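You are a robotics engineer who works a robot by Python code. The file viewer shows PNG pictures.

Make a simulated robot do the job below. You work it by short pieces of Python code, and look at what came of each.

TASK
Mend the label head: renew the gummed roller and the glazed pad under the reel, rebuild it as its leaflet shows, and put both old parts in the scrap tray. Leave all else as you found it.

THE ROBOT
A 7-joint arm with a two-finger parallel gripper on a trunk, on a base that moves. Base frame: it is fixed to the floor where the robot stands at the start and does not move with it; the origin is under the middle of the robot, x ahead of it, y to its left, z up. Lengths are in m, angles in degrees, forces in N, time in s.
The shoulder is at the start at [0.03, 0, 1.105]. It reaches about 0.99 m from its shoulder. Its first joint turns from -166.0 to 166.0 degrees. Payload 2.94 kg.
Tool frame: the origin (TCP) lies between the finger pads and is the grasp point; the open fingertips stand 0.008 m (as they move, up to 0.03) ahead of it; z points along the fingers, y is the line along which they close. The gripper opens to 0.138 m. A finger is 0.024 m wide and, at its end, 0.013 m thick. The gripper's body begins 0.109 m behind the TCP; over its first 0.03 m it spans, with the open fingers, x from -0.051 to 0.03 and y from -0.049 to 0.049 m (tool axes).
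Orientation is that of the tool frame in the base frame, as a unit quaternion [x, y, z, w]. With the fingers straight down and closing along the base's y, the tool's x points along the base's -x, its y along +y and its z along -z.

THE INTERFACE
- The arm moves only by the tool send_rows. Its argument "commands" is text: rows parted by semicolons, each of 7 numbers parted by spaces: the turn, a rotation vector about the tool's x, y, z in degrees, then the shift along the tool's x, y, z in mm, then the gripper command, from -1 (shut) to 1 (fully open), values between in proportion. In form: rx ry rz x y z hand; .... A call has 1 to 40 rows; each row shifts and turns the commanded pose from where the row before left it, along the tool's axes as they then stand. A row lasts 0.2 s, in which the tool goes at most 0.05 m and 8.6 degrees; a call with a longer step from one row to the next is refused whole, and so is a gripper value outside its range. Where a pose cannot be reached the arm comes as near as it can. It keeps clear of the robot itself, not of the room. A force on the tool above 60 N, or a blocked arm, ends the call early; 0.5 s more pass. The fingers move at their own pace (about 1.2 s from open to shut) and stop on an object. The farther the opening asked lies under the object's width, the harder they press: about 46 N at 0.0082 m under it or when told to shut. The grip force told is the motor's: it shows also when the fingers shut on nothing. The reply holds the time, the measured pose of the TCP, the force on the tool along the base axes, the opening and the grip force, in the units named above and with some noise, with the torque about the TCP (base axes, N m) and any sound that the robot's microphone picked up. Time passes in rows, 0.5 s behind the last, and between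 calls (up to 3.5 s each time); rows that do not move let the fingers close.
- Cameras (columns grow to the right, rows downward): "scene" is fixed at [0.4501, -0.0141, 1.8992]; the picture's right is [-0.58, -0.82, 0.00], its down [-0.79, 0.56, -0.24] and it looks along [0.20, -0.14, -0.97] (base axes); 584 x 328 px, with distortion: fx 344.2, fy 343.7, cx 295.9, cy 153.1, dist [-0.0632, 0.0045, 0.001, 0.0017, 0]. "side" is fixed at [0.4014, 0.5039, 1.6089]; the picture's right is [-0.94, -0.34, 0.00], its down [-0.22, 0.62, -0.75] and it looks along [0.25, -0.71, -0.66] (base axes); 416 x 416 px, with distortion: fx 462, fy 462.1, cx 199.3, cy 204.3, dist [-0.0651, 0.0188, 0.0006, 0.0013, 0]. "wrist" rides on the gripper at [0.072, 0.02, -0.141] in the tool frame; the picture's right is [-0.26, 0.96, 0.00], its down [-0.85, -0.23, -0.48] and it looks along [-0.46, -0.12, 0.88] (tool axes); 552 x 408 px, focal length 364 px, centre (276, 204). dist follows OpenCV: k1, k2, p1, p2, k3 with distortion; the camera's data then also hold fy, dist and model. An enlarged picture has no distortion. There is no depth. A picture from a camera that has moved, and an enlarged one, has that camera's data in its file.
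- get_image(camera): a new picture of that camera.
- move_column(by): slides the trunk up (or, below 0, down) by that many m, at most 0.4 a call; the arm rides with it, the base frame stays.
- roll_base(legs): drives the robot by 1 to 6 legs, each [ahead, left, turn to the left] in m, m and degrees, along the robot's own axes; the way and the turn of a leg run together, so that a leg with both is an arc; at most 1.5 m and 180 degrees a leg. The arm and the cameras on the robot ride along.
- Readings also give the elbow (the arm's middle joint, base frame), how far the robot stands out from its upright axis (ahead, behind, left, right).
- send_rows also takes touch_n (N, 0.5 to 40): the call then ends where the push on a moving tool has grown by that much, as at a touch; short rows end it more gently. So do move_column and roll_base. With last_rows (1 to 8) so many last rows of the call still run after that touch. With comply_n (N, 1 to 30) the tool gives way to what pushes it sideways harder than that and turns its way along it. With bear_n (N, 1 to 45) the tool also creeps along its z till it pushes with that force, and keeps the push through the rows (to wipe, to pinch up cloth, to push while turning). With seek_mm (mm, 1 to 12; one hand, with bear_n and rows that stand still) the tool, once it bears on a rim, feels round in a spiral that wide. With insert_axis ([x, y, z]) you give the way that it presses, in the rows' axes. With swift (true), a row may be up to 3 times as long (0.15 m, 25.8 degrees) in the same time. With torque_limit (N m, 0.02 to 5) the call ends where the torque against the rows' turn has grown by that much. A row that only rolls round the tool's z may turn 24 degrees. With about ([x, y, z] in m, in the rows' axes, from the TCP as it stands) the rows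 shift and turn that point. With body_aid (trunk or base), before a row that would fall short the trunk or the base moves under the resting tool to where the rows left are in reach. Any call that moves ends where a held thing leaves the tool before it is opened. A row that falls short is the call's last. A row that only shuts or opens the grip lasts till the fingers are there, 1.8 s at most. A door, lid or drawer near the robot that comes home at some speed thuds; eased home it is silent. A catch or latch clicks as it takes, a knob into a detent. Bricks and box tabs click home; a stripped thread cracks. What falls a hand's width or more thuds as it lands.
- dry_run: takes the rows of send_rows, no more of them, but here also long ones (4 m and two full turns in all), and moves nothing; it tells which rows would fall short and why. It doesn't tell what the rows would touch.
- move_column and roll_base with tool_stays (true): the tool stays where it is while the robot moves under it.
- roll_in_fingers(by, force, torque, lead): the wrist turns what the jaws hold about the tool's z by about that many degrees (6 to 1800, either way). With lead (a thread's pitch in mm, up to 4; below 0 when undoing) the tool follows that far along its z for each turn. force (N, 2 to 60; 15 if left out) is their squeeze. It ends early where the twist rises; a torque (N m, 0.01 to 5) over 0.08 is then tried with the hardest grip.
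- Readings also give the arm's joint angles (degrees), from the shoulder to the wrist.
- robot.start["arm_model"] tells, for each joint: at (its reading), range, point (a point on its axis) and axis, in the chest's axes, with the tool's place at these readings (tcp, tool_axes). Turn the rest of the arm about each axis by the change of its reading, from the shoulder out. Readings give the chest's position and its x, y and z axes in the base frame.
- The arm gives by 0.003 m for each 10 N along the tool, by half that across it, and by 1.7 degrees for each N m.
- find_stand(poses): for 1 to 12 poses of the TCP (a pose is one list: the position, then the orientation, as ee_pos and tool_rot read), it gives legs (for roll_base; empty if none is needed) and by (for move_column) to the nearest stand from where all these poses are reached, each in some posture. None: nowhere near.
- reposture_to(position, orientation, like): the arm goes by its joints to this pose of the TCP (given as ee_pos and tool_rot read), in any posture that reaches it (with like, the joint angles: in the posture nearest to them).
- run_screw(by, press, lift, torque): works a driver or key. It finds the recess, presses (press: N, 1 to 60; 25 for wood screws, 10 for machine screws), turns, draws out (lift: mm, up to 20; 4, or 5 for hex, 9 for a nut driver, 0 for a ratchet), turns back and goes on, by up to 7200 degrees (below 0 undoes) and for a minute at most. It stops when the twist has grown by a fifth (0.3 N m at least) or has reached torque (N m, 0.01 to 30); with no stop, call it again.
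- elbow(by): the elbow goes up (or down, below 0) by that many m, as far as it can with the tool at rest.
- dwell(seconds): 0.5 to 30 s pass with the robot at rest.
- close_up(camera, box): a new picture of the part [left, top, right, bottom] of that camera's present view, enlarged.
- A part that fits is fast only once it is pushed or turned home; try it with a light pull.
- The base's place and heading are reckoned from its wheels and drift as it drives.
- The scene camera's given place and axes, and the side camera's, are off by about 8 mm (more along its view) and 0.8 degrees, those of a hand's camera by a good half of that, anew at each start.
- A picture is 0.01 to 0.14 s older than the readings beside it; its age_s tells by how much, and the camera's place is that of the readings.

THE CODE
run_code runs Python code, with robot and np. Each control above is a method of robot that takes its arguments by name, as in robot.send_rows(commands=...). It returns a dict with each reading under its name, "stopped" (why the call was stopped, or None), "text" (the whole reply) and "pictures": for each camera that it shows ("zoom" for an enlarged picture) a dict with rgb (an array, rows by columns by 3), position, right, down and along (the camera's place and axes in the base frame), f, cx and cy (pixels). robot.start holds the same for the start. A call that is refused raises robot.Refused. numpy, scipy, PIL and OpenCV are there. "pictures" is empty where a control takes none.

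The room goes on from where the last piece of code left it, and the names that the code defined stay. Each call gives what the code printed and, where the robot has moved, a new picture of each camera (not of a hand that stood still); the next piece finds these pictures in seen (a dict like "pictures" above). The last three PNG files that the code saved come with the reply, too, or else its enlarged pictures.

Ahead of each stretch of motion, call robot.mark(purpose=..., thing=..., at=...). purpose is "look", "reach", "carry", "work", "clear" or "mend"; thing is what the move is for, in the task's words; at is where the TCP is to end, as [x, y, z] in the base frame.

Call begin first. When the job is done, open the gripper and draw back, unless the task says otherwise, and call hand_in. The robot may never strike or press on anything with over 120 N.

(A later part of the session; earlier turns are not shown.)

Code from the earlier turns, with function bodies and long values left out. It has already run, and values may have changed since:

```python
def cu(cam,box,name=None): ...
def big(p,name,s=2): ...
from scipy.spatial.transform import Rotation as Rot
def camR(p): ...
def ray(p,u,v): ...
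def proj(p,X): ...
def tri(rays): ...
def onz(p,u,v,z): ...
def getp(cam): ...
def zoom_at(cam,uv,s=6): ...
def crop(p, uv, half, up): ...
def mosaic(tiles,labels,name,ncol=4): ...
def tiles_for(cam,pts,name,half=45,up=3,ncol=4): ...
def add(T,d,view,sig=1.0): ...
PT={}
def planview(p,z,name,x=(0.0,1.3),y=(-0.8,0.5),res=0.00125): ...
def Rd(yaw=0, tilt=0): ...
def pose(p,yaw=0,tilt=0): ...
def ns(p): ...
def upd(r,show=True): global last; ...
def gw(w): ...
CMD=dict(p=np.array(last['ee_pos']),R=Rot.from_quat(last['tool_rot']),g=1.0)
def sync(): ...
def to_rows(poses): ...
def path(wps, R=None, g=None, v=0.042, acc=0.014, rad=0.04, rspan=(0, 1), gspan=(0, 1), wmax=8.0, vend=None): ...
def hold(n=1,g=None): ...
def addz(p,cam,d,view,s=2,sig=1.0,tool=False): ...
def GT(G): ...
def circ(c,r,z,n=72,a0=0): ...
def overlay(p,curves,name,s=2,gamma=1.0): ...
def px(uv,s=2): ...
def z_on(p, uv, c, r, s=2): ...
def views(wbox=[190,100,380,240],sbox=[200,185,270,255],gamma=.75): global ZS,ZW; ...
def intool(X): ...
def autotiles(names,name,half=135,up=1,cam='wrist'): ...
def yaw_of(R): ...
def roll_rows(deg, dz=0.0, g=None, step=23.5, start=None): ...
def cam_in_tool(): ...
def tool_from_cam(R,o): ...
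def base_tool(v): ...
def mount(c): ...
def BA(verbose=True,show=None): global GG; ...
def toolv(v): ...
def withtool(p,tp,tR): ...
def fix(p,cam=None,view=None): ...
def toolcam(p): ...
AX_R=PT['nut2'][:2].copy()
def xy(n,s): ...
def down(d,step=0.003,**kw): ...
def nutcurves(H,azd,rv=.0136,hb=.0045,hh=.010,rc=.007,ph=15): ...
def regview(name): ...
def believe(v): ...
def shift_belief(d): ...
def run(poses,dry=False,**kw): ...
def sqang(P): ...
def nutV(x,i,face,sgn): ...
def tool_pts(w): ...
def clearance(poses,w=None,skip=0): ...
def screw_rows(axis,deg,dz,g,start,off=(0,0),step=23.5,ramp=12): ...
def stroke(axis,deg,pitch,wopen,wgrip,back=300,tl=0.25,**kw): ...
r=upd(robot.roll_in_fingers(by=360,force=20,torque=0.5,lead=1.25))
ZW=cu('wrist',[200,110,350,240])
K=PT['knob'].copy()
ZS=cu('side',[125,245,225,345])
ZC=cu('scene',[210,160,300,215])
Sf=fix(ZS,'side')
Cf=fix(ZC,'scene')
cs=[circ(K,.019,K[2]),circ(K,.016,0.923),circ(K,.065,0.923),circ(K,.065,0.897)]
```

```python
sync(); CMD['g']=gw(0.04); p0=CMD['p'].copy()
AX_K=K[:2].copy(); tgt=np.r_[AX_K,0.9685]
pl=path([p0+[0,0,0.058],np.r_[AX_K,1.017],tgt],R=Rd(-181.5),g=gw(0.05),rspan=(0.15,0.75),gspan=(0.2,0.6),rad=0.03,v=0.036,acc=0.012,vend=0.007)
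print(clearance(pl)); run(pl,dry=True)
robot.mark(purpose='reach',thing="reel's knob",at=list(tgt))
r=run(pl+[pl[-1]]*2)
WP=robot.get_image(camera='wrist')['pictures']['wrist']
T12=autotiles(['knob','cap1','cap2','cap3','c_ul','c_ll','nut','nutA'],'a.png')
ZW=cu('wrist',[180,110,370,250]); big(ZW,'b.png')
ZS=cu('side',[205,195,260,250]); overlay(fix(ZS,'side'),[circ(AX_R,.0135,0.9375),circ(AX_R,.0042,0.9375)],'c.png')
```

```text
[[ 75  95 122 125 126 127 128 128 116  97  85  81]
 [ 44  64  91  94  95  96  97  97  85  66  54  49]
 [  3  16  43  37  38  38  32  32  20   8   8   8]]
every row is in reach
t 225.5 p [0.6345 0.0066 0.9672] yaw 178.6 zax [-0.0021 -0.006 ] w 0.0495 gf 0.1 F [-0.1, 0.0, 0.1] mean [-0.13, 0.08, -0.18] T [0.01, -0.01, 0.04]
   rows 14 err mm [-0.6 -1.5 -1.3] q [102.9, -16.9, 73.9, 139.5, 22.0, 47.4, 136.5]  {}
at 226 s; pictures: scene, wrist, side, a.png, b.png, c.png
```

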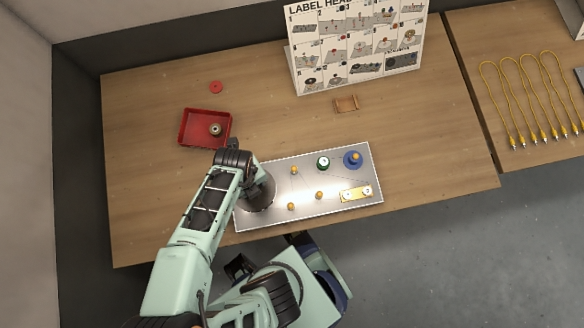

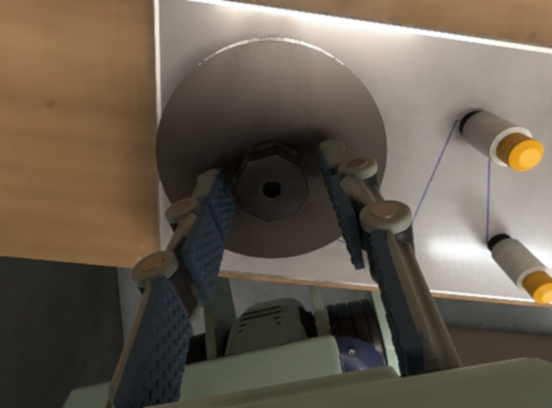

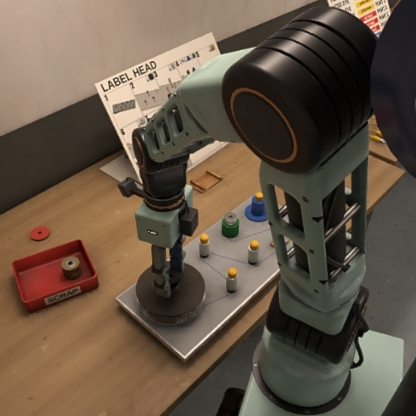

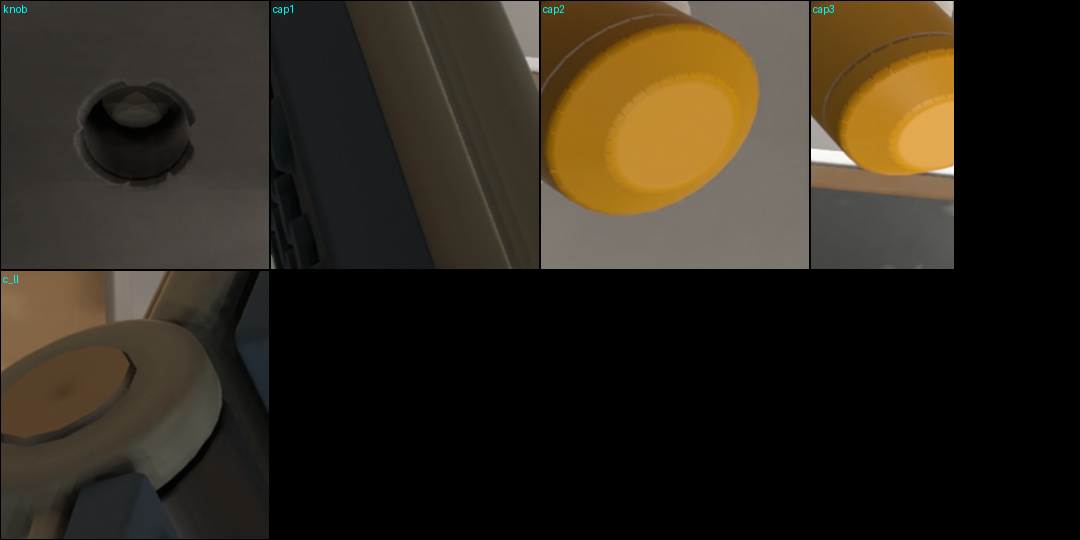

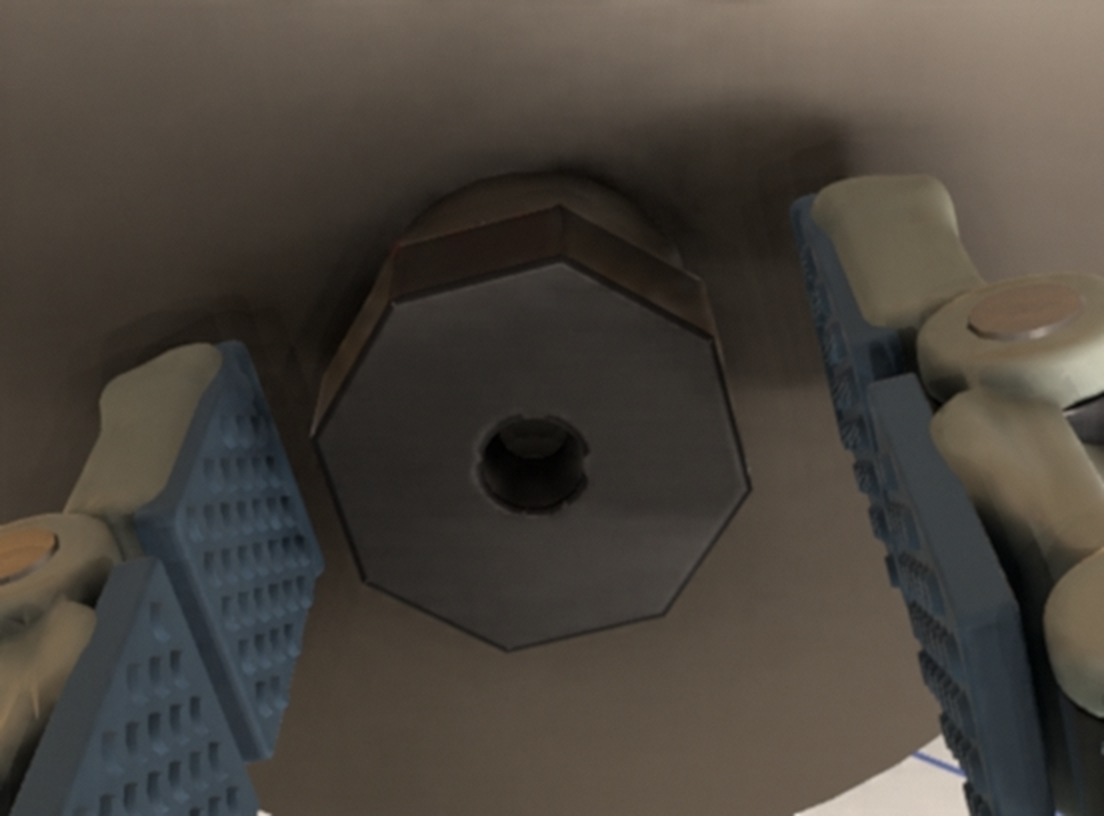

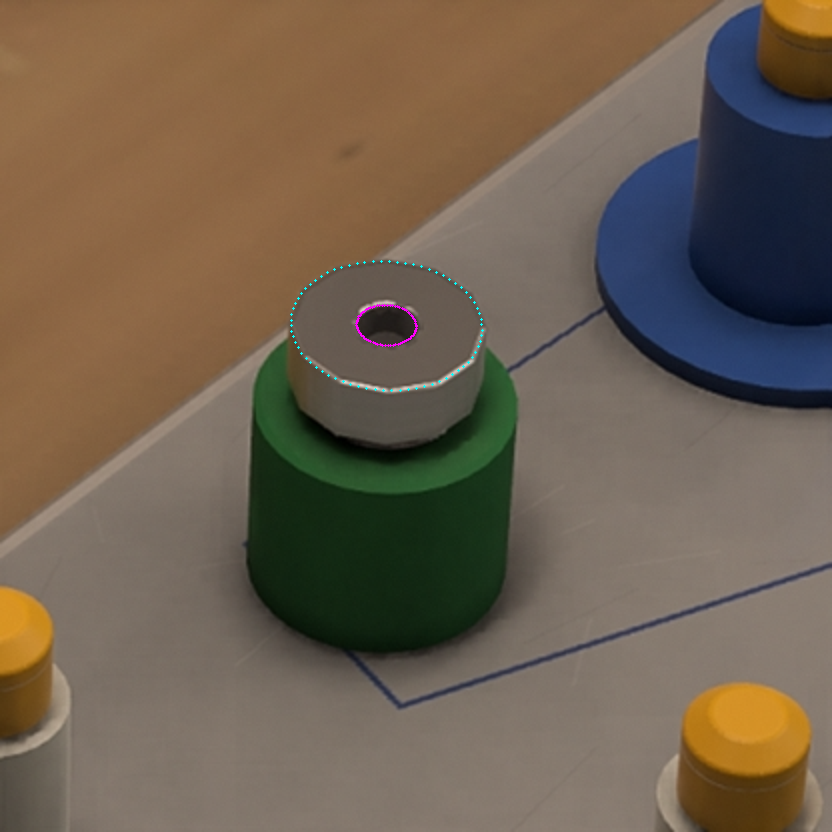

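```python
regview('w12')
add(T12,dict(knob=(136,133),cap2=(673,136),cap3=(933,135)),'w12',sig=1.5)
BA(show=['knob','cap2','nut'])
p,R=toolv('w12'); print(p,R[:,2],'knob in tool',R.T@(PT['knob']-p)*1000, CMD['p'])
```

```text
cost 37.86334536758425 158 G [ 0.0017  0.0013 -0.0007]
scene [1.611  4.1709 1.6012] [ 0.2951 -0.1645  0.0577] sd [1.9933 2.6161 1.3031]
side [ 6.1694  2.2282 -0.3446] [ 0.0745 -0.139   0.1041] sd [1.7289 1.9681 1.4772]
wrist [-0.4246 -1.3534 -8.0758] [-0.1825  0.3337 -0.1739] sd [0.1792 0.3102 0.4619]
knob [0.635  0.0081 0.9542] [0.3034 0.3117 0.4068]
nut [ 0.5814 -0.2009  0.9375] [0.1843 0.2227 0.3881]
cap2 [ 0.6124 -0.1183  0.9474] [0.1945 0.1927 0.341 ]
[0.6345 0.007  0.9678] [-0.0031 -0.0048 -1.    ] knob in tool [ 0.5295 -1.1889 13.5346] [0.6351 0.0081 0.9685]
at 226 s; pictures: none, as the robot has not moved
```

```python
AX_K=PT['knob'][:2].copy(); K=PT['knob'].copy()
CMD['p']=p.copy(); CMD['R']=Rot.from_rotvec([-0.004,0.002,0])*Rd(-181.4); print(CMD['R'].as_matrix()[:,2])
p1=np.r_[AX_K,0.9682]; g=gw(0.027)
robot.mark(purpose='work',thing="reel's knob",at=list(p1+[0,0,0.006]))
r=run([(p1,Rd(-181.5),gw(0.042)),(p1,Rd(-181.5),g),(p1,Rd(-181.5),g)])
pl=screw_rows(AX_K,-12,0,g,hold(1)[0],step=5,ramp=4); pl+=screw_rows(AX_K,-303,0.0011,g,pl[-1]); pl+=[pl[-1]]*2
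run(pl,dry=True)
r=run(pl,torque_limit=1.2)
ZS=cu('side',[140,250,200,310]); overlay(fix(ZS,'side'),[circ(AX_K,.019,K[2],8,21),circ(AX_K,.0042,K[2])],'a.png',gamma=.6)
ZW=cu('wrist',[180,110,370,250]); big(ZW,'b.png')
```

```text
[-0.002 -0.004 -1.   ]
t 226.6 p [0.6357 0.008  0.9674] yaw 178.5 zax [0.0021 0.004 ] w 0.0378 gf 42.0 F [0.3, 0.3, 0.7] mean [-0.12, 0.4, 0.09] T [0.01, -0.02, -0.02]
   rows 3 err mm [ 0.7 -0.1 -0.8] q [102.7, -16.6, 73.5, 139.6, 22.2, 47.4, 136.2]  {}
every row is in reach
t 230.6 p [0.6351 0.008  0.9682] yaw 133.3 zax [ 0. -0.] w 0.0378 gf 42.3 F [0.6, -0.4, 0.1] mean [0.24, 0.34, 0.59] T [-0.02, -0.01, -0.03]
   rows 19 err mm [ 0.1 -0.1 -1.1] q [52.9, -4.4, 30.1, 139.4, 3.2, 44.4, -158.5]  {}
at 231 s; pictures: scene, wrist, side, a.png, b.png
```

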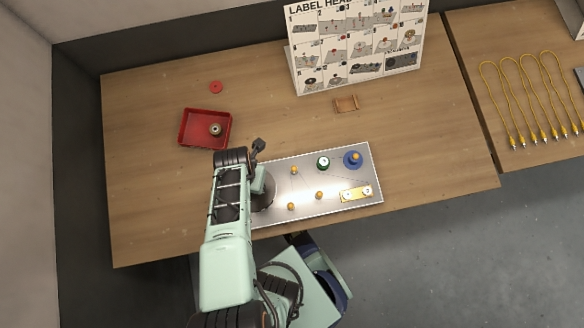

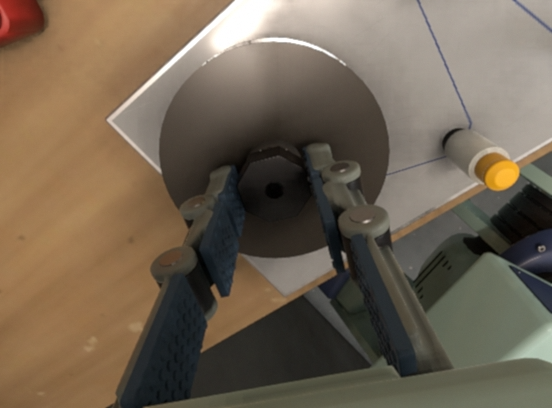

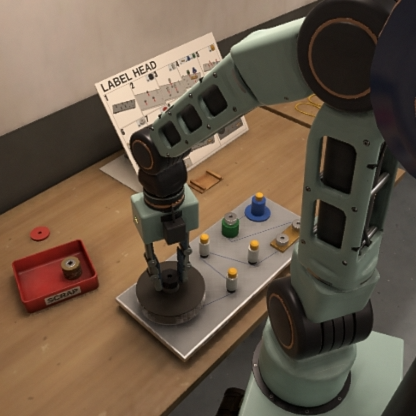

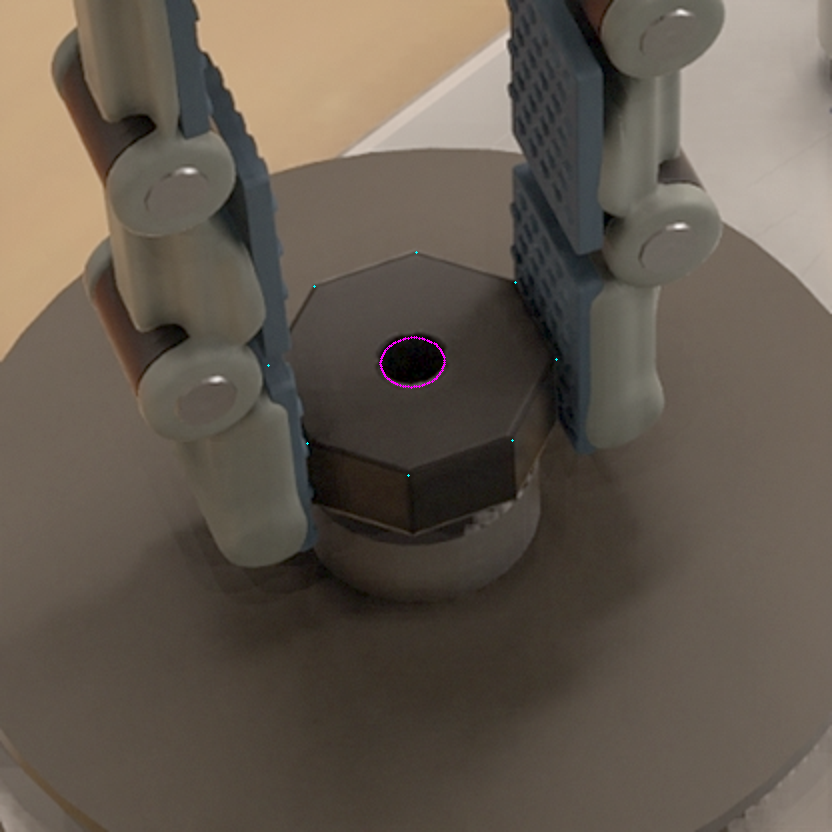

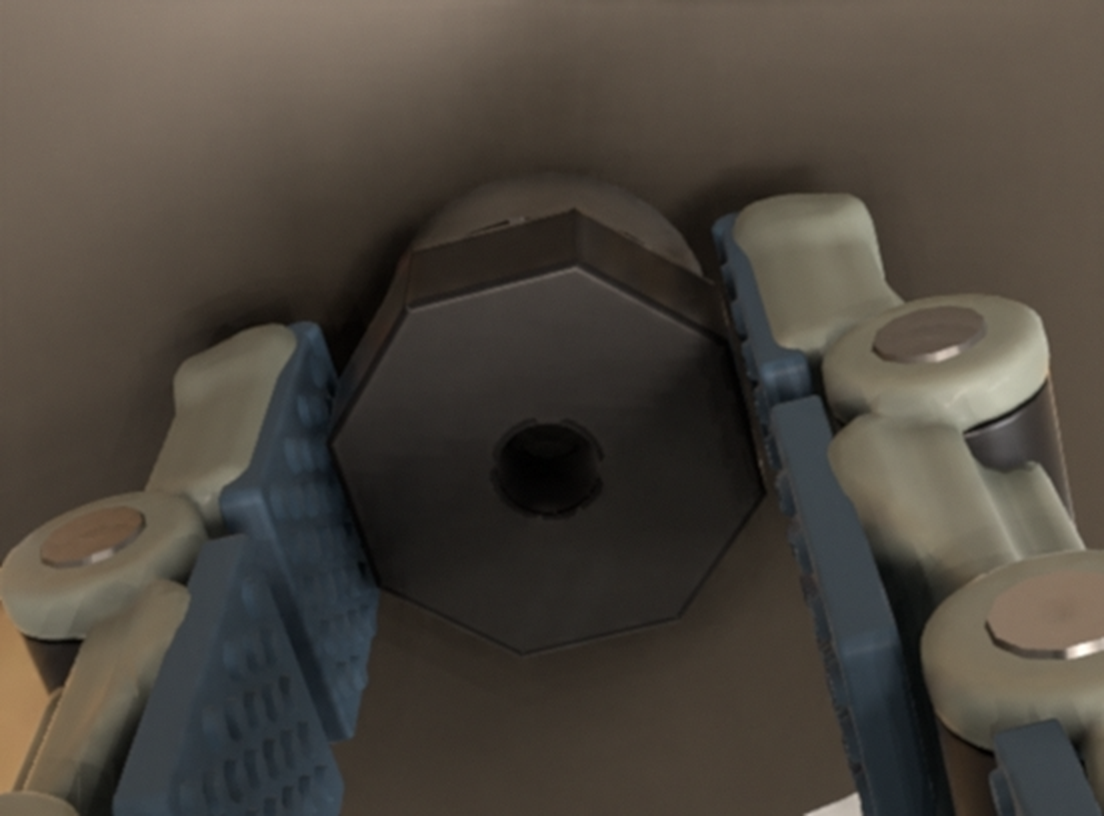

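```python
def unstroke(pull):
    g=gw(0.029); go=gw(0.047)
    pl=hold(1,go); pl+=screw_rows(AX_K,315,0,go,pl[-1]); pl+=[(pl[-1][0],pl[-1][1],g)]
    r=run(pl)
    if r['stopped']: return r
    pl=screw_rows(AX_K,-315,0.0011+pull,g,hold(1)[0])
    if pull: pl+=[pl[-1]]*3
    return run(pl,torque_limit=0.6)
zk=CMD['p'][2]; TURN=315
for i in range(2):
    r=unstroke(0); TURN+=315
    if r['stopped']: break
if not r['stopped']:
    r=unstroke(0.0013); TURN+=315
ZS=cu('side',[140,250,200,310]); overlay(fix(ZS,'side'),[circ(AX_K,.0042,K[2]+TURN/360*.00125),circ(AX_K,.0042,K[2])],'a.png',gamma=.6)
```

```text
t 235.6 p [0.6348 0.0082 0.9682] yaw 178.3 zax [-0.002  0.002] w 0.0378 gf 33.4 F [0.0, 0.5, -0.3] mean None T [0.0, 0.0, -0.02]
   rows 17 err mm [-0.2  0.1 -1.1] q [102.3, -16.5, 73.3, 139.3, 21.6, 47.7, 137.1]  {}
t 239.1 p [0.6351 0.0101 0.9696] yaw 133.7 zax [ 0. -0.] w 0.0378 gf 32.9 F [-1.3, 0.0, 0.0] mean None T [0.01, 0.01, -0.08]
   rows 15 err mm [ 0.1  2.  -0.8] q [50.9, -4.6, 28.2, 139.4, 3.1, 44.7, -158.7]  {}
t 243.6 p [0.6351 0.01   0.9699] yaw 178.4 zax [-0.002  0.   ] w 0.0378 gf 40.1 F [-0.8, -0.4, -0.3] mean None T [0.02, -0.01, -0.04]
   rows 17 err mm [ 0.1  1.9 -0.5] q [101.8, -16.8, 72.7, 139.3, 21.8, 48.0, 136.8]  {}
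t 247.0 p [0.6357 0.0083 0.971 ] yaw 133.5 zax [ 0. -0.] w 0.0371 gf 39.4 F [-0.5, -0.1, -4.0] mean None T [0.0, -0.01, -0.03]
   rows 15 err mm [ 0.7  0.2 -0.5] q [56.6, -5.0, 33.6, 139.2, 4.0, 45.1, -159.5]  {}
t 251.6 p [0.6353 0.0081 0.971 ] yaw 178.4 zax [0.0021 0.004 ] w 0.0377 gf 33.8 F [-1.0, 0.1, 0.7] mean None T [-0.01, 0.02, -0.04]
   rows 17 err mm [ 0.3  0.  -0.5] q [101.2, -16.6, 72.0, 139.3, 21.7, 48.0, 136.7]  {}
t 255.3 p [0.635  0.0074 0.9723] yaw 133.5 zax [-0.0039  0.006 ] w 0.0377 gf 33.5 F [-0.4, 0.5, -2.8] mean [-0.07, 0.54, -3.25] T [0.01, -0.03, 0.05]
   rows 18 err mm [-0.  -0.7 -1.6] q [52.5, -4.8, 29.5, 139.1, 3.6, 45.4, -159.1]  {}
at 255 s; pictures: scene, wrist, side, a.png
```

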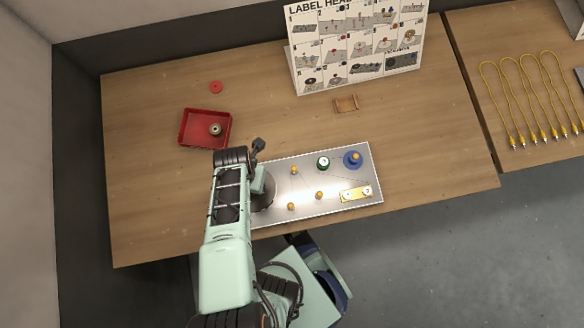

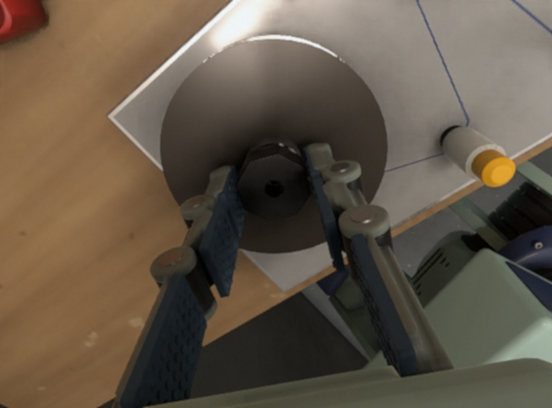

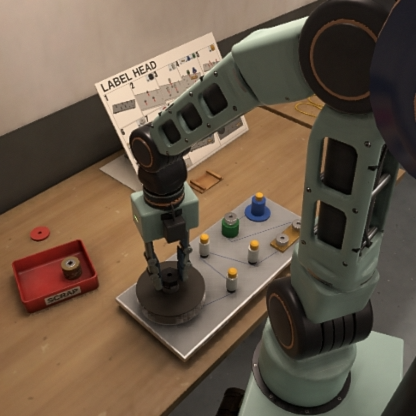

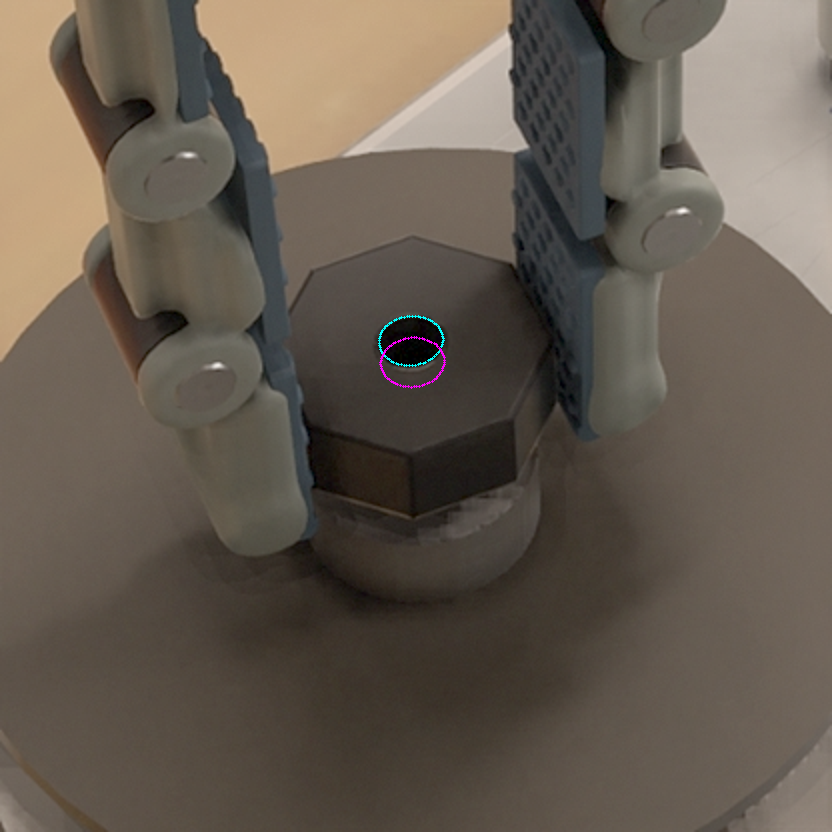

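```python
def unstroke(pull,dzb):
    g=gw(0.028); go=gw(0.047)
    pl=hold(1,go); pl+=screw_rows(AX_K,315,dzb,go,pl[-1]); pl+=[(pl[-1][0],pl[-1][1],g)]
    r=run(pl)
    if r['stopped']: return r
    pl=screw_rows(AX_K,-315,0.0011+pull,g,hold(1)[0])
    if pull: pl+=[pl[-1]]*3
    return run(pl,torque_limit=0.6)
r=unstroke(0.0018,-0.0013); TURN+=315
ZS=cu('side',[140,250,200,310]); overlay(fix(ZS,'side'),[circ(AX_K,.0042,K[2]+TURN/360*.00125),circ(AX_K,.0042,K[2])],'a.png',gamma=.6)
```

```text
t 260.3 p [0.6348 0.0082 0.9734] yaw 178.5 zax [0.002 0.002] w 0.0377 gf 45.6 F [0.0, 0.0, 0.0] mean None T [-0.03, 0.0, -0.04]
   rows 17 err mm [-0.2  0.1  0.8] q [100.7, -17.1, 71.3, 139.1, 22.0, 48.6, 136.4]  {}
t 264.0 p [0.6363 0.0076 0.9763] yaw 133.7 zax [-0.0011  0.0026] w 0.0377 gf 44.6 F [0.3, 0.3, 0.2] mean [-0.12, -0.05, -0.19] T [-0.02, 0.0, 0.04]
   rows 18 err mm [ 1.3 -0.5  0.8] q [52.9, -5.3, 30.0, 138.7, 3.7, 46.2, -159.2]  {}
at 264 s; pictures: scene, wrist, side, a.png
```

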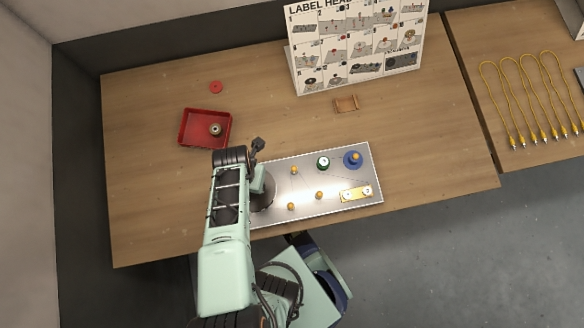

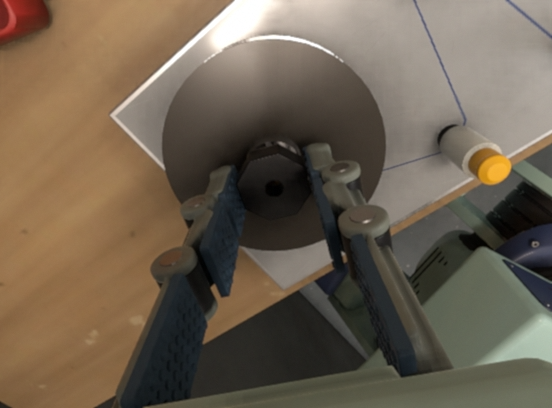

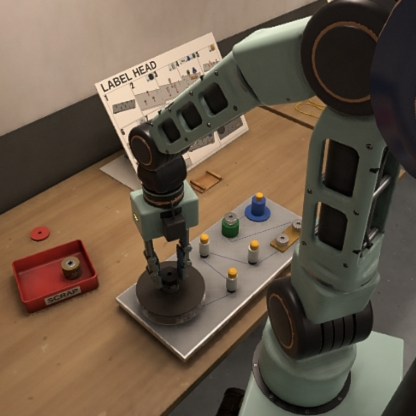

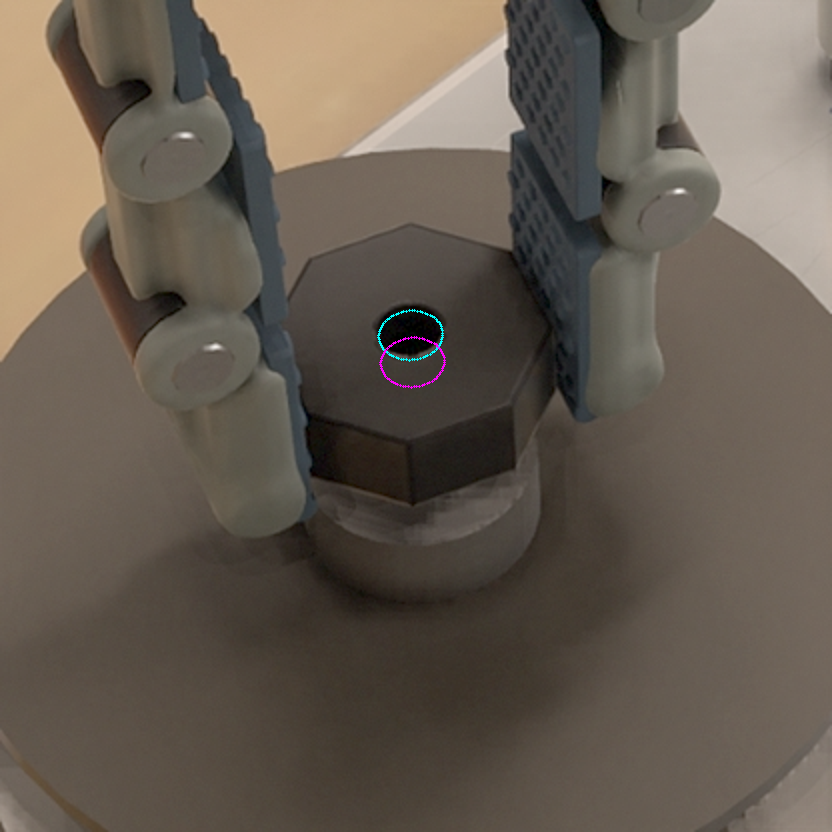

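```python
SP=dict(knob=xy(0.715,0.235),upper=xy(0.56,0.585),roll=xy(0.76,0.11),core=xy(0.665,0.41),lower=xy(0.545,0.425))
ZT=0.8597
p0=CMD['p'].copy(); KNOB_FREE=p0.copy()
robot.mark(purpose='carry',thing="reel's knob",at=list(np.r_[SP['knob'],ZT+0.031]))
pl=[(p0+[0,0,z],CMD['R'],CMD['g']) for z in (0.002,0.005,0.009)]
sv0=dict(CMD); CMD['p']=pl[-1][0]
pl+=path([p0+[0,0,0.034],np.r_[SP['knob'],p0[2]+0.02],np.r_[SP['knob'],ZT+0.031+0.008]],R=Rd(100),rspan=(0.1,0.8),rad=0.022,v=0.028,acc=0.009,vend=0.008)
CMD.update(sv0); print(clearance(pl,0.038))
r=run(pl)
if not r['stopped']: r=down(0.015,step=0.0019,touch_n=3)
ZS=cu('side',[125,245,225,345]); big(ZS,'a.png'); ZW=cu('wrist',[180,110,370,250]); big(ZW,'b.png')
```

```text
[[ 89  92  96 102 115 118 115 113 110 102  76  49  29  15  10]
 [ 58  61  65  72  85  88  85  82  80  74  52  30  24  24  22]
 [  2   2   3   7  20  23  28  46  49  56  47  42  36  36  36]]
t 267.5 p [ 0.7491 -0.0728  0.8999] yaw 100.2 zax [-0.0015  0.0013] w 0.0377 gf 44.9 F [0.3, 1.2, 0.9] mean None T [0.02, -0.03, -0.03]
   rows 15 err mm [0.1 0.7 1.2] q [47.2, 24.9, 24.5, 118.3, -15.7, 40.1, -112.7]  {}
t 269.1 p [ 0.7501 -0.0737  0.8925] yaw 100.2 zax [-0.0015  0.0013] w 0.0377 gf 44.8 F [0.0, 0.2, 0.5] mean None T [0.0, 0.01, -0.03]
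   rows 8 err mm [ 1.1 -0.2  0. ] q [46.8, 25.8, 24.1, 118.4, -16.3, 39.1, -112.2] STOP: stopped in row 6: the force on the tool changed by as much as was asked; the commanded pose now lies on the row's line, as far along as the tool got {}
at 269 s; pictures: scene, wrist, side, a.png, b.png
```

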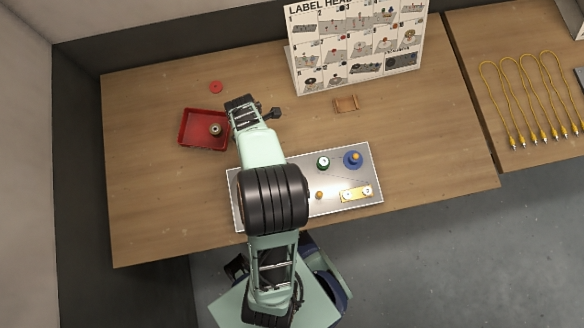

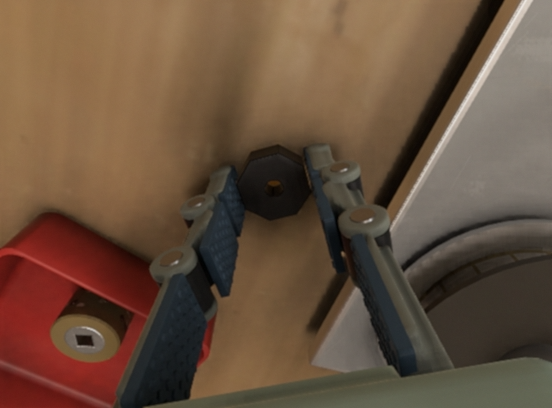

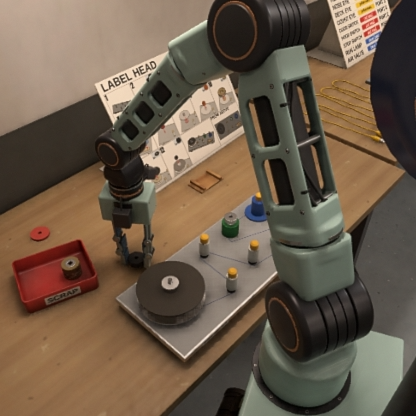

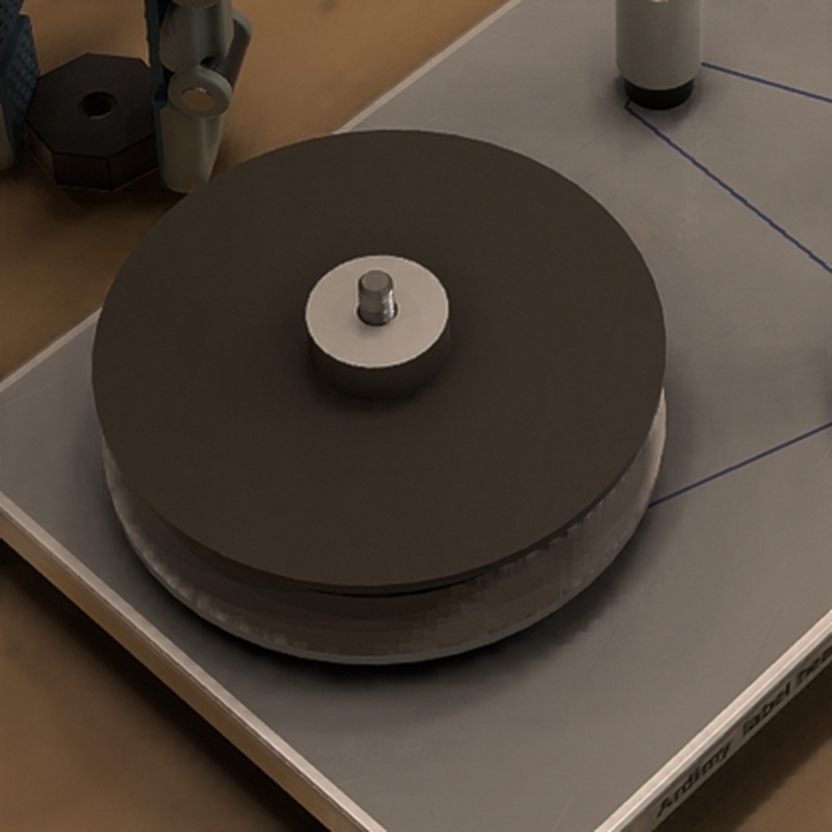

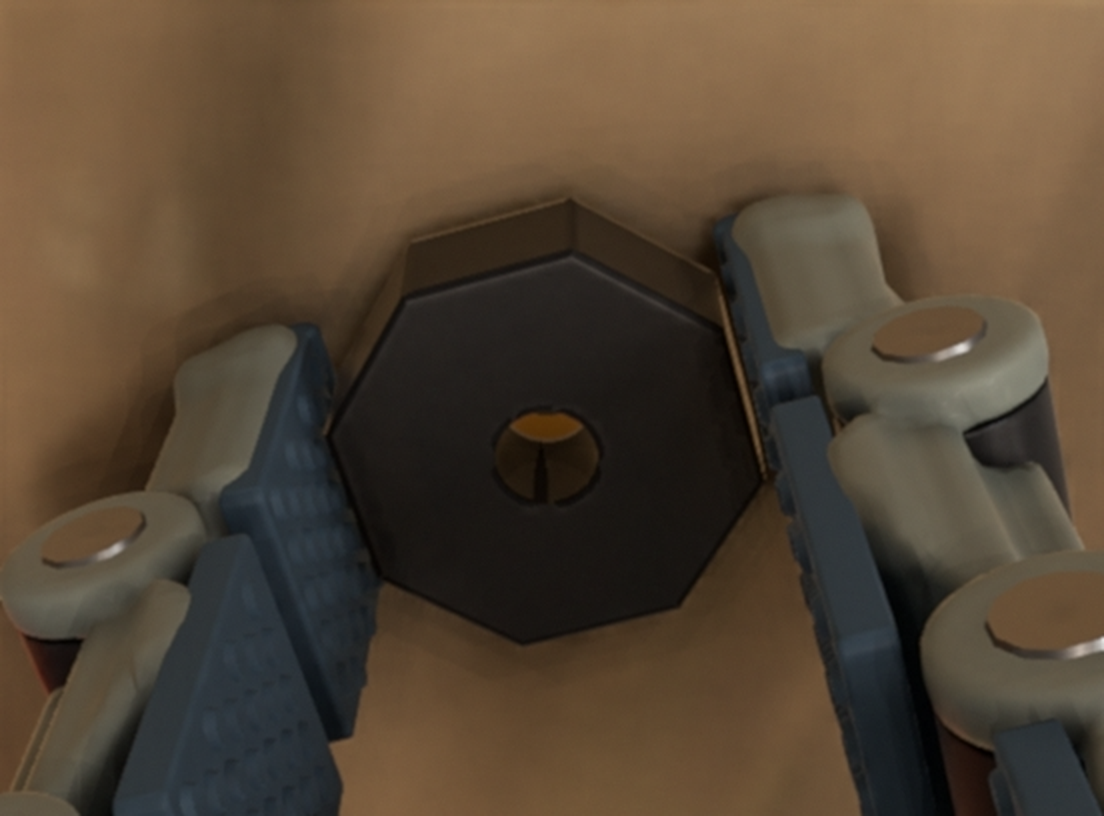

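```python
Sf=fix(ZS,'side')
def zc(p,uv,c=None):
    o,d=ray(p,*px(uv)); c=AX_K if c is None else c; t=(c-o[:2])@d[:2]/(d[:2]@d[:2]); X=o+d*t; return X[2],np.linalg.norm(X[:2]-c)*1000
print('hub top',zc(Sf,(377,311)),'stud top',zc(Sf,(375,280)))
PLACED={'knob':(CMD['p'].copy(),CMD['R'])}
p0=CMD['p'].copy()
robot.mark(purpose='clear',thing="reel's knob",at=list(p0+[0,0,0.05]))
r=run(hold(1,gw(0.05)))
tgt=np.r_[AX_K,0.9555]
pl=path([p0+[0,0,0.105],np.r_[AX_K,1.003],tgt],R=Rd(80),g=gw(0.048),rspan=(0.2,0.8),rad=0.03,v=0.036,acc=0.012,vend=0.007)
EXTRA=[(AX_R,.019,.938),(AX_K,.066,.924),(AX_K,.016,.938),(AX_K,.004,.948)]
print(clearance(pl))
robot.mark(purpose='reach',thing="reel's upper flange",at=list(tgt))
r=run(pl+[pl[-1]])
ZW=cu('wrist',[180,110,370,250]); Wt=toolcam(ZW)
overlay(Wt,[circ([0,0],.016,0.9555-0.9368),circ([0,0],.0028,0.9555-0.9472)],'a.png',gamma=.7)
```

```text
hub top (np.float64(0.9358264163665012), np.float64(0.12247218060231098)) stud top (np.float64(0.9465932769243073), np.float64(0.0860223124980335))
t 269.6 p [ 0.7501 -0.0737  0.8925] yaw 100.2 zax [-0.0015  0.0013] w 0.0504 gf 0.1 F [-0.1, -0.5, -0.2] mean [-0.1, 0.0, -0.14] T [-0.01, 0.0, 0.02]
   rows 1 err mm [ 1.1 -0.2  0. ] q [46.8, 25.8, 24.1, 118.4, -16.3, 39.0, -112.2]  {}
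[[ 11  30  59  91 110 111 112 112  99  82  71  67]
 [ 19  19  34  63  79  81  82  82  68  52  41  36]
 [ 33  33  41  46  47  44  26  24  22  11   7   2]]
t 272.6 p [0.6356 0.0087 0.9546] yaw 79.9 zax [ 0.001  -0.0044] w 0.0475 gf 0.1 F [1.3, -0.2, -0.6] mean None T [-0.01, -0.01, -0.01]
   rows 13 err mm [ 0.6  0.6 -0.9] q [49.1, -2.3, 27.1, 140.5, 1.5, 41.5, -103.0]  {}
at 273 s; pictures: scene, wrist, side, a.png
```

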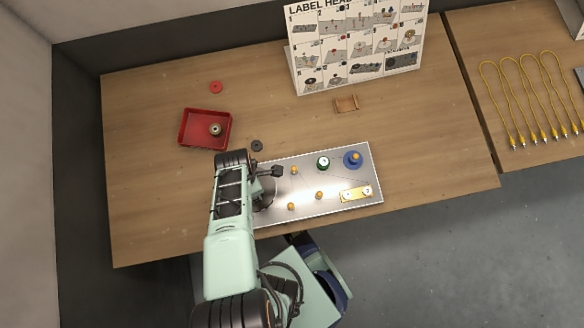

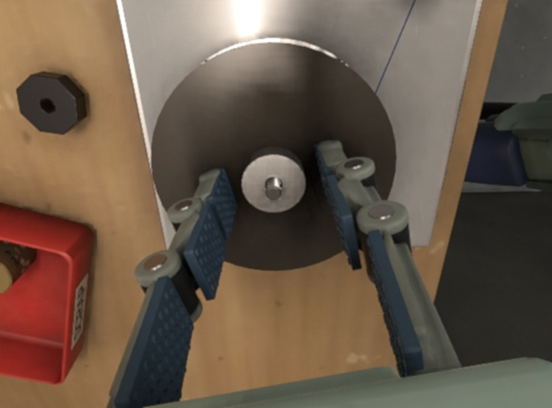

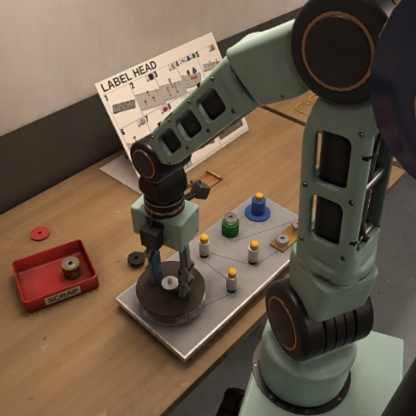

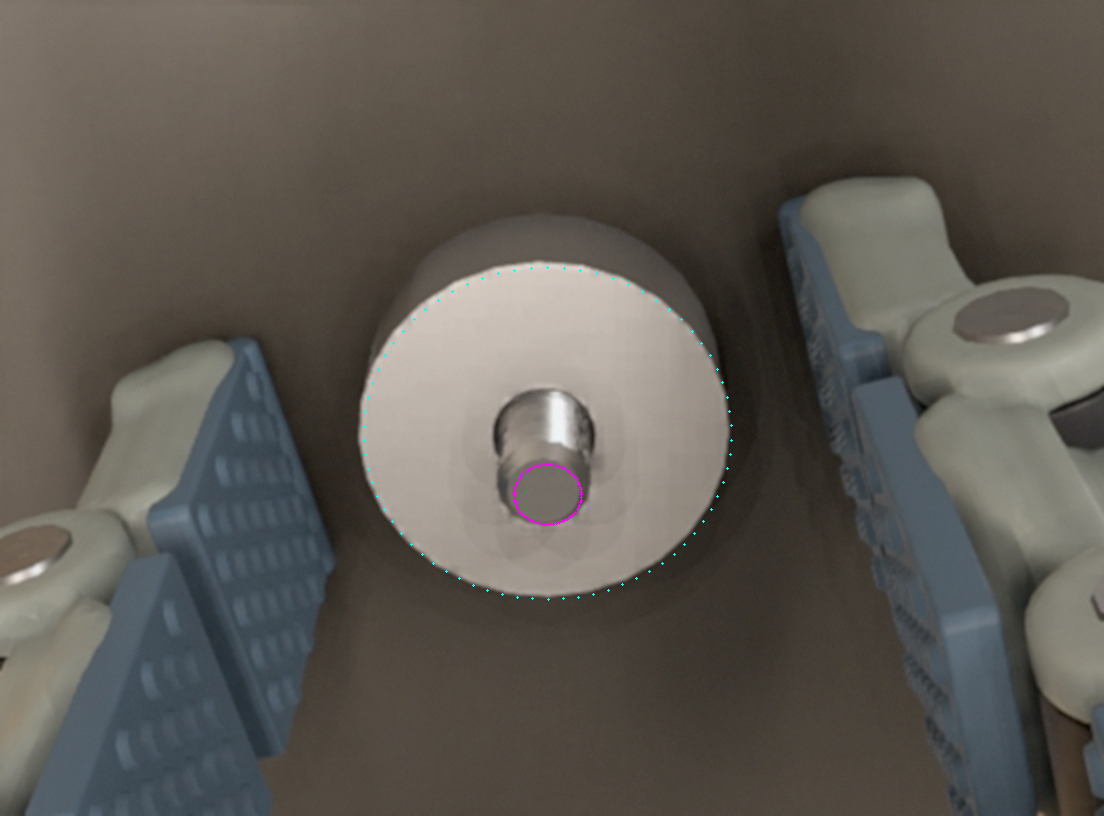

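```python
ty=CMD['R'].as_matrix()[:,1]; shift_belief(ty*0.0003+[0,0,-0.0004]); p1=np.r_[AX_K,CMD['p'][2]]
robot.mark(purpose='work',thing="reel's upper flange",at=list(p1+[0,0,0.045]))
r=run([(p1,CMD['R'],gw(0.023))]*2)
GR={'upper':(CMD['p'].copy(),CMD['R'])}
if r['grasp_force']>20: r=down(-0.045,step=0.005,touch_n=15)
ZS=cu('side',[115,225,225,335]); big(ZS,'a.png'); ZW=cu('wrist',[120,20,430,280]); big(ZW,'b.png')
```

```text
t 273.8 p [0.6356 0.0087 0.9546] yaw 79.9 zax [ 0.001  -0.0044] w 0.0316 gf 34.3 F [0.0, 0.5, 0.3] mean None T [-0.02, 0.04, 0.01]
   rows 2 err mm [ 0.6  0.6 -0.5] q [49.1, -2.4, 27.1, 140.5, 1.5, 41.5, -103.0]  {}
t 276.9 p [0.6355 0.0081 0.999 ] yaw 79.9 zax [-0.0002 -0.0028] w 0.0316 gf 34.1 F [-0.7, -0.4, -1.5] mean None T [0.03, 0.04, 0.02]
   rows 9 err mm [ 0.5  0.  -1.1] q [26.9, -7.6, 4.9, 136.8, 0.8, 50.7, -102.4]  {}
at 277 s; pictures: scene, wrist, side, a.png, b.png
```

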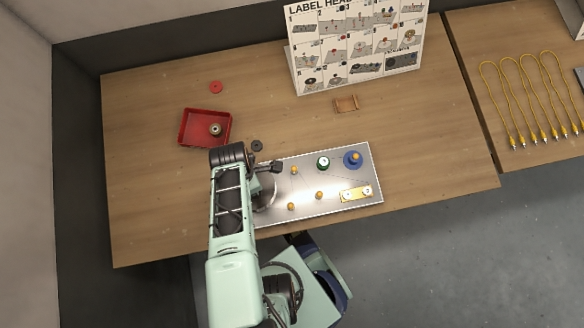

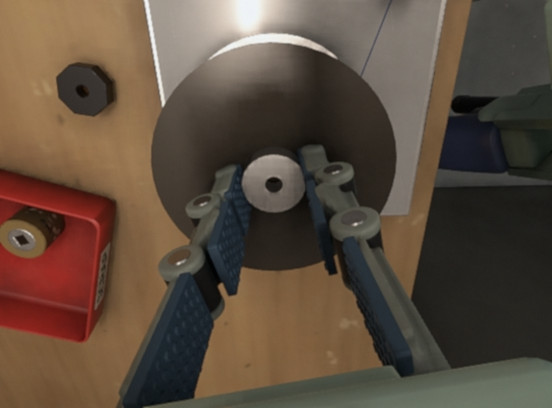

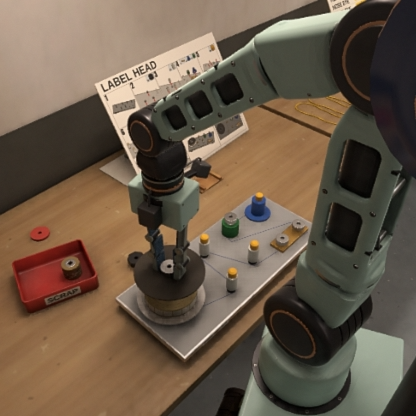

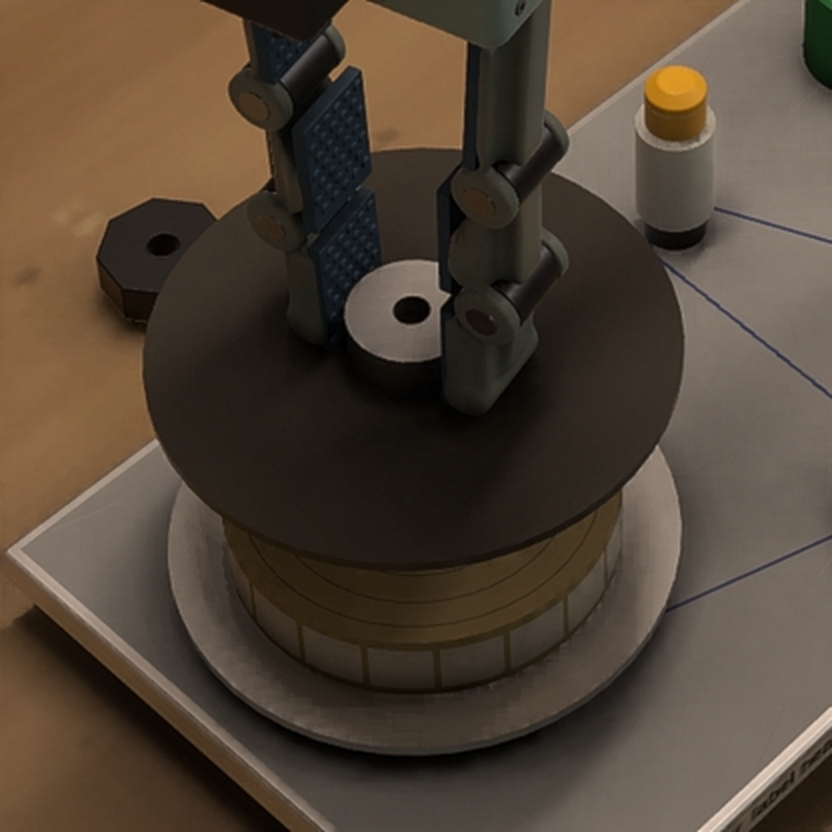

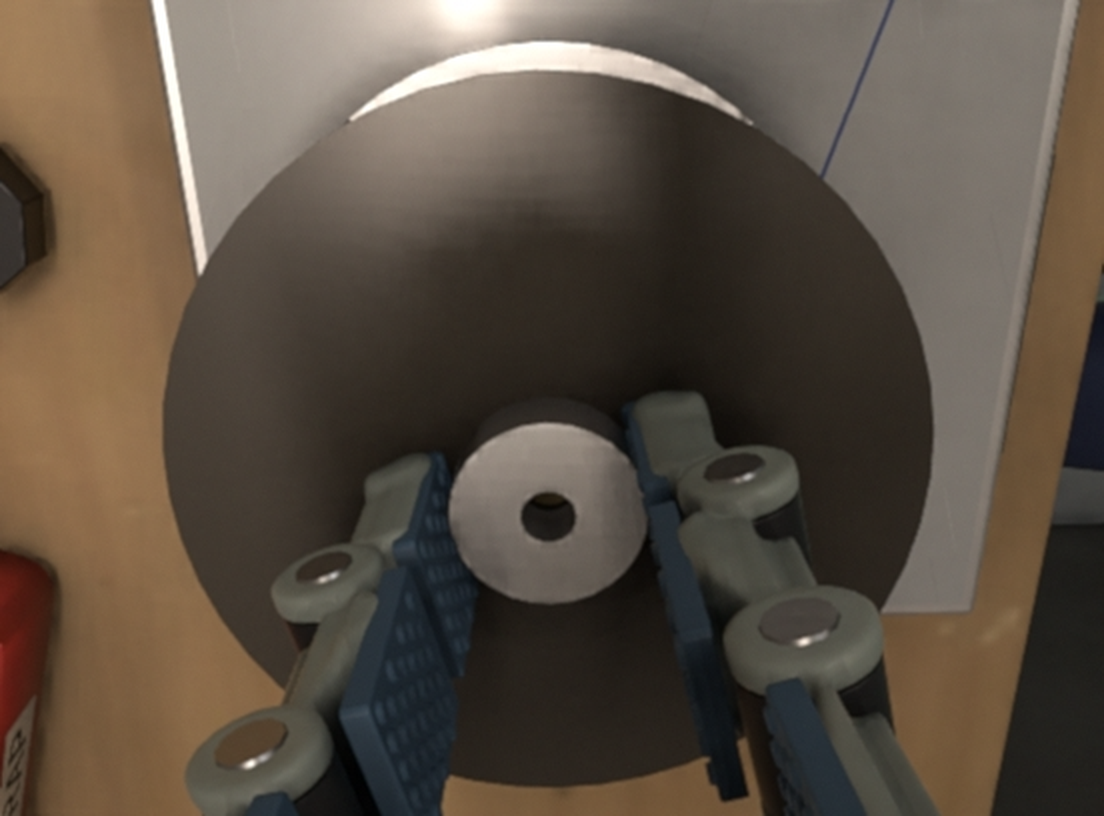

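```python
def carry_down(spot,ztouch,R=None,lift=0.0,margin=0.008,v=0.036,extra=0.007,tn=3):
    p0=CMD['p'].copy(); wps=([p0+[0,0,lift]] if lift>0 else [])+[np.r_[spot,p0[2]+lift],np.r_[spot,ztouch+margin]]
    pl=path(wps,R=R,rspan=(0.05,0.75),rad=0.04,v=v,acc=0.010,vend=0.008)
    r=run(pl)
    if not r['stopped']: r=down(margin+extra,step=0.0019,touch_n=tn)
    return r
robot.mark(purpose='carry',thing="reel's upper flange",at=list(np.r_[SP['upper'],0.893]))
r=carry_down(SP['upper'],0.893)
ZS=cu('side',[125,245,225,345]); ZC=cu('scene',[210,160,300,215]); big(ZS,'a.png'); big(ZC,'b.png')
```

```text
t 277.4 p [0.6352 0.0116 1.0012] yaw 79.9 zax [-0.0002 -0.0028] w 0.0316 gf 34.7 F [-0.5, -0.3, -0.5] mean None T [0.03, -0.02, 0.0]
   rows 15 err mm [-113.2 -297.7  100.2] q [26.7, -7.8, 5.3, 136.8, 0.8, 50.9, -101.7]  {'out of reach, approached as far as the arm can': "row 1 (row 1: the arm would meet the robot's body; short by 0.003 m and 0.0 degrees)"}
t 279.3 p [0.6378 0.0137 0.9851] yaw 79.9 zax [-0.0002 -0.0028] w 0.0316 gf 34.1 F [-0.5, -0.9, -0.4] mean None T [0.0, -0.01, -0.04]
   rows 8 err mm [-110.6 -295.6   99.1] q [26.5, -5.9, 5.4, 138.1, 0.7, 47.7, -101.4]  {}
at 279 s; pictures: scene, wrist, side, a.png, b.png
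```

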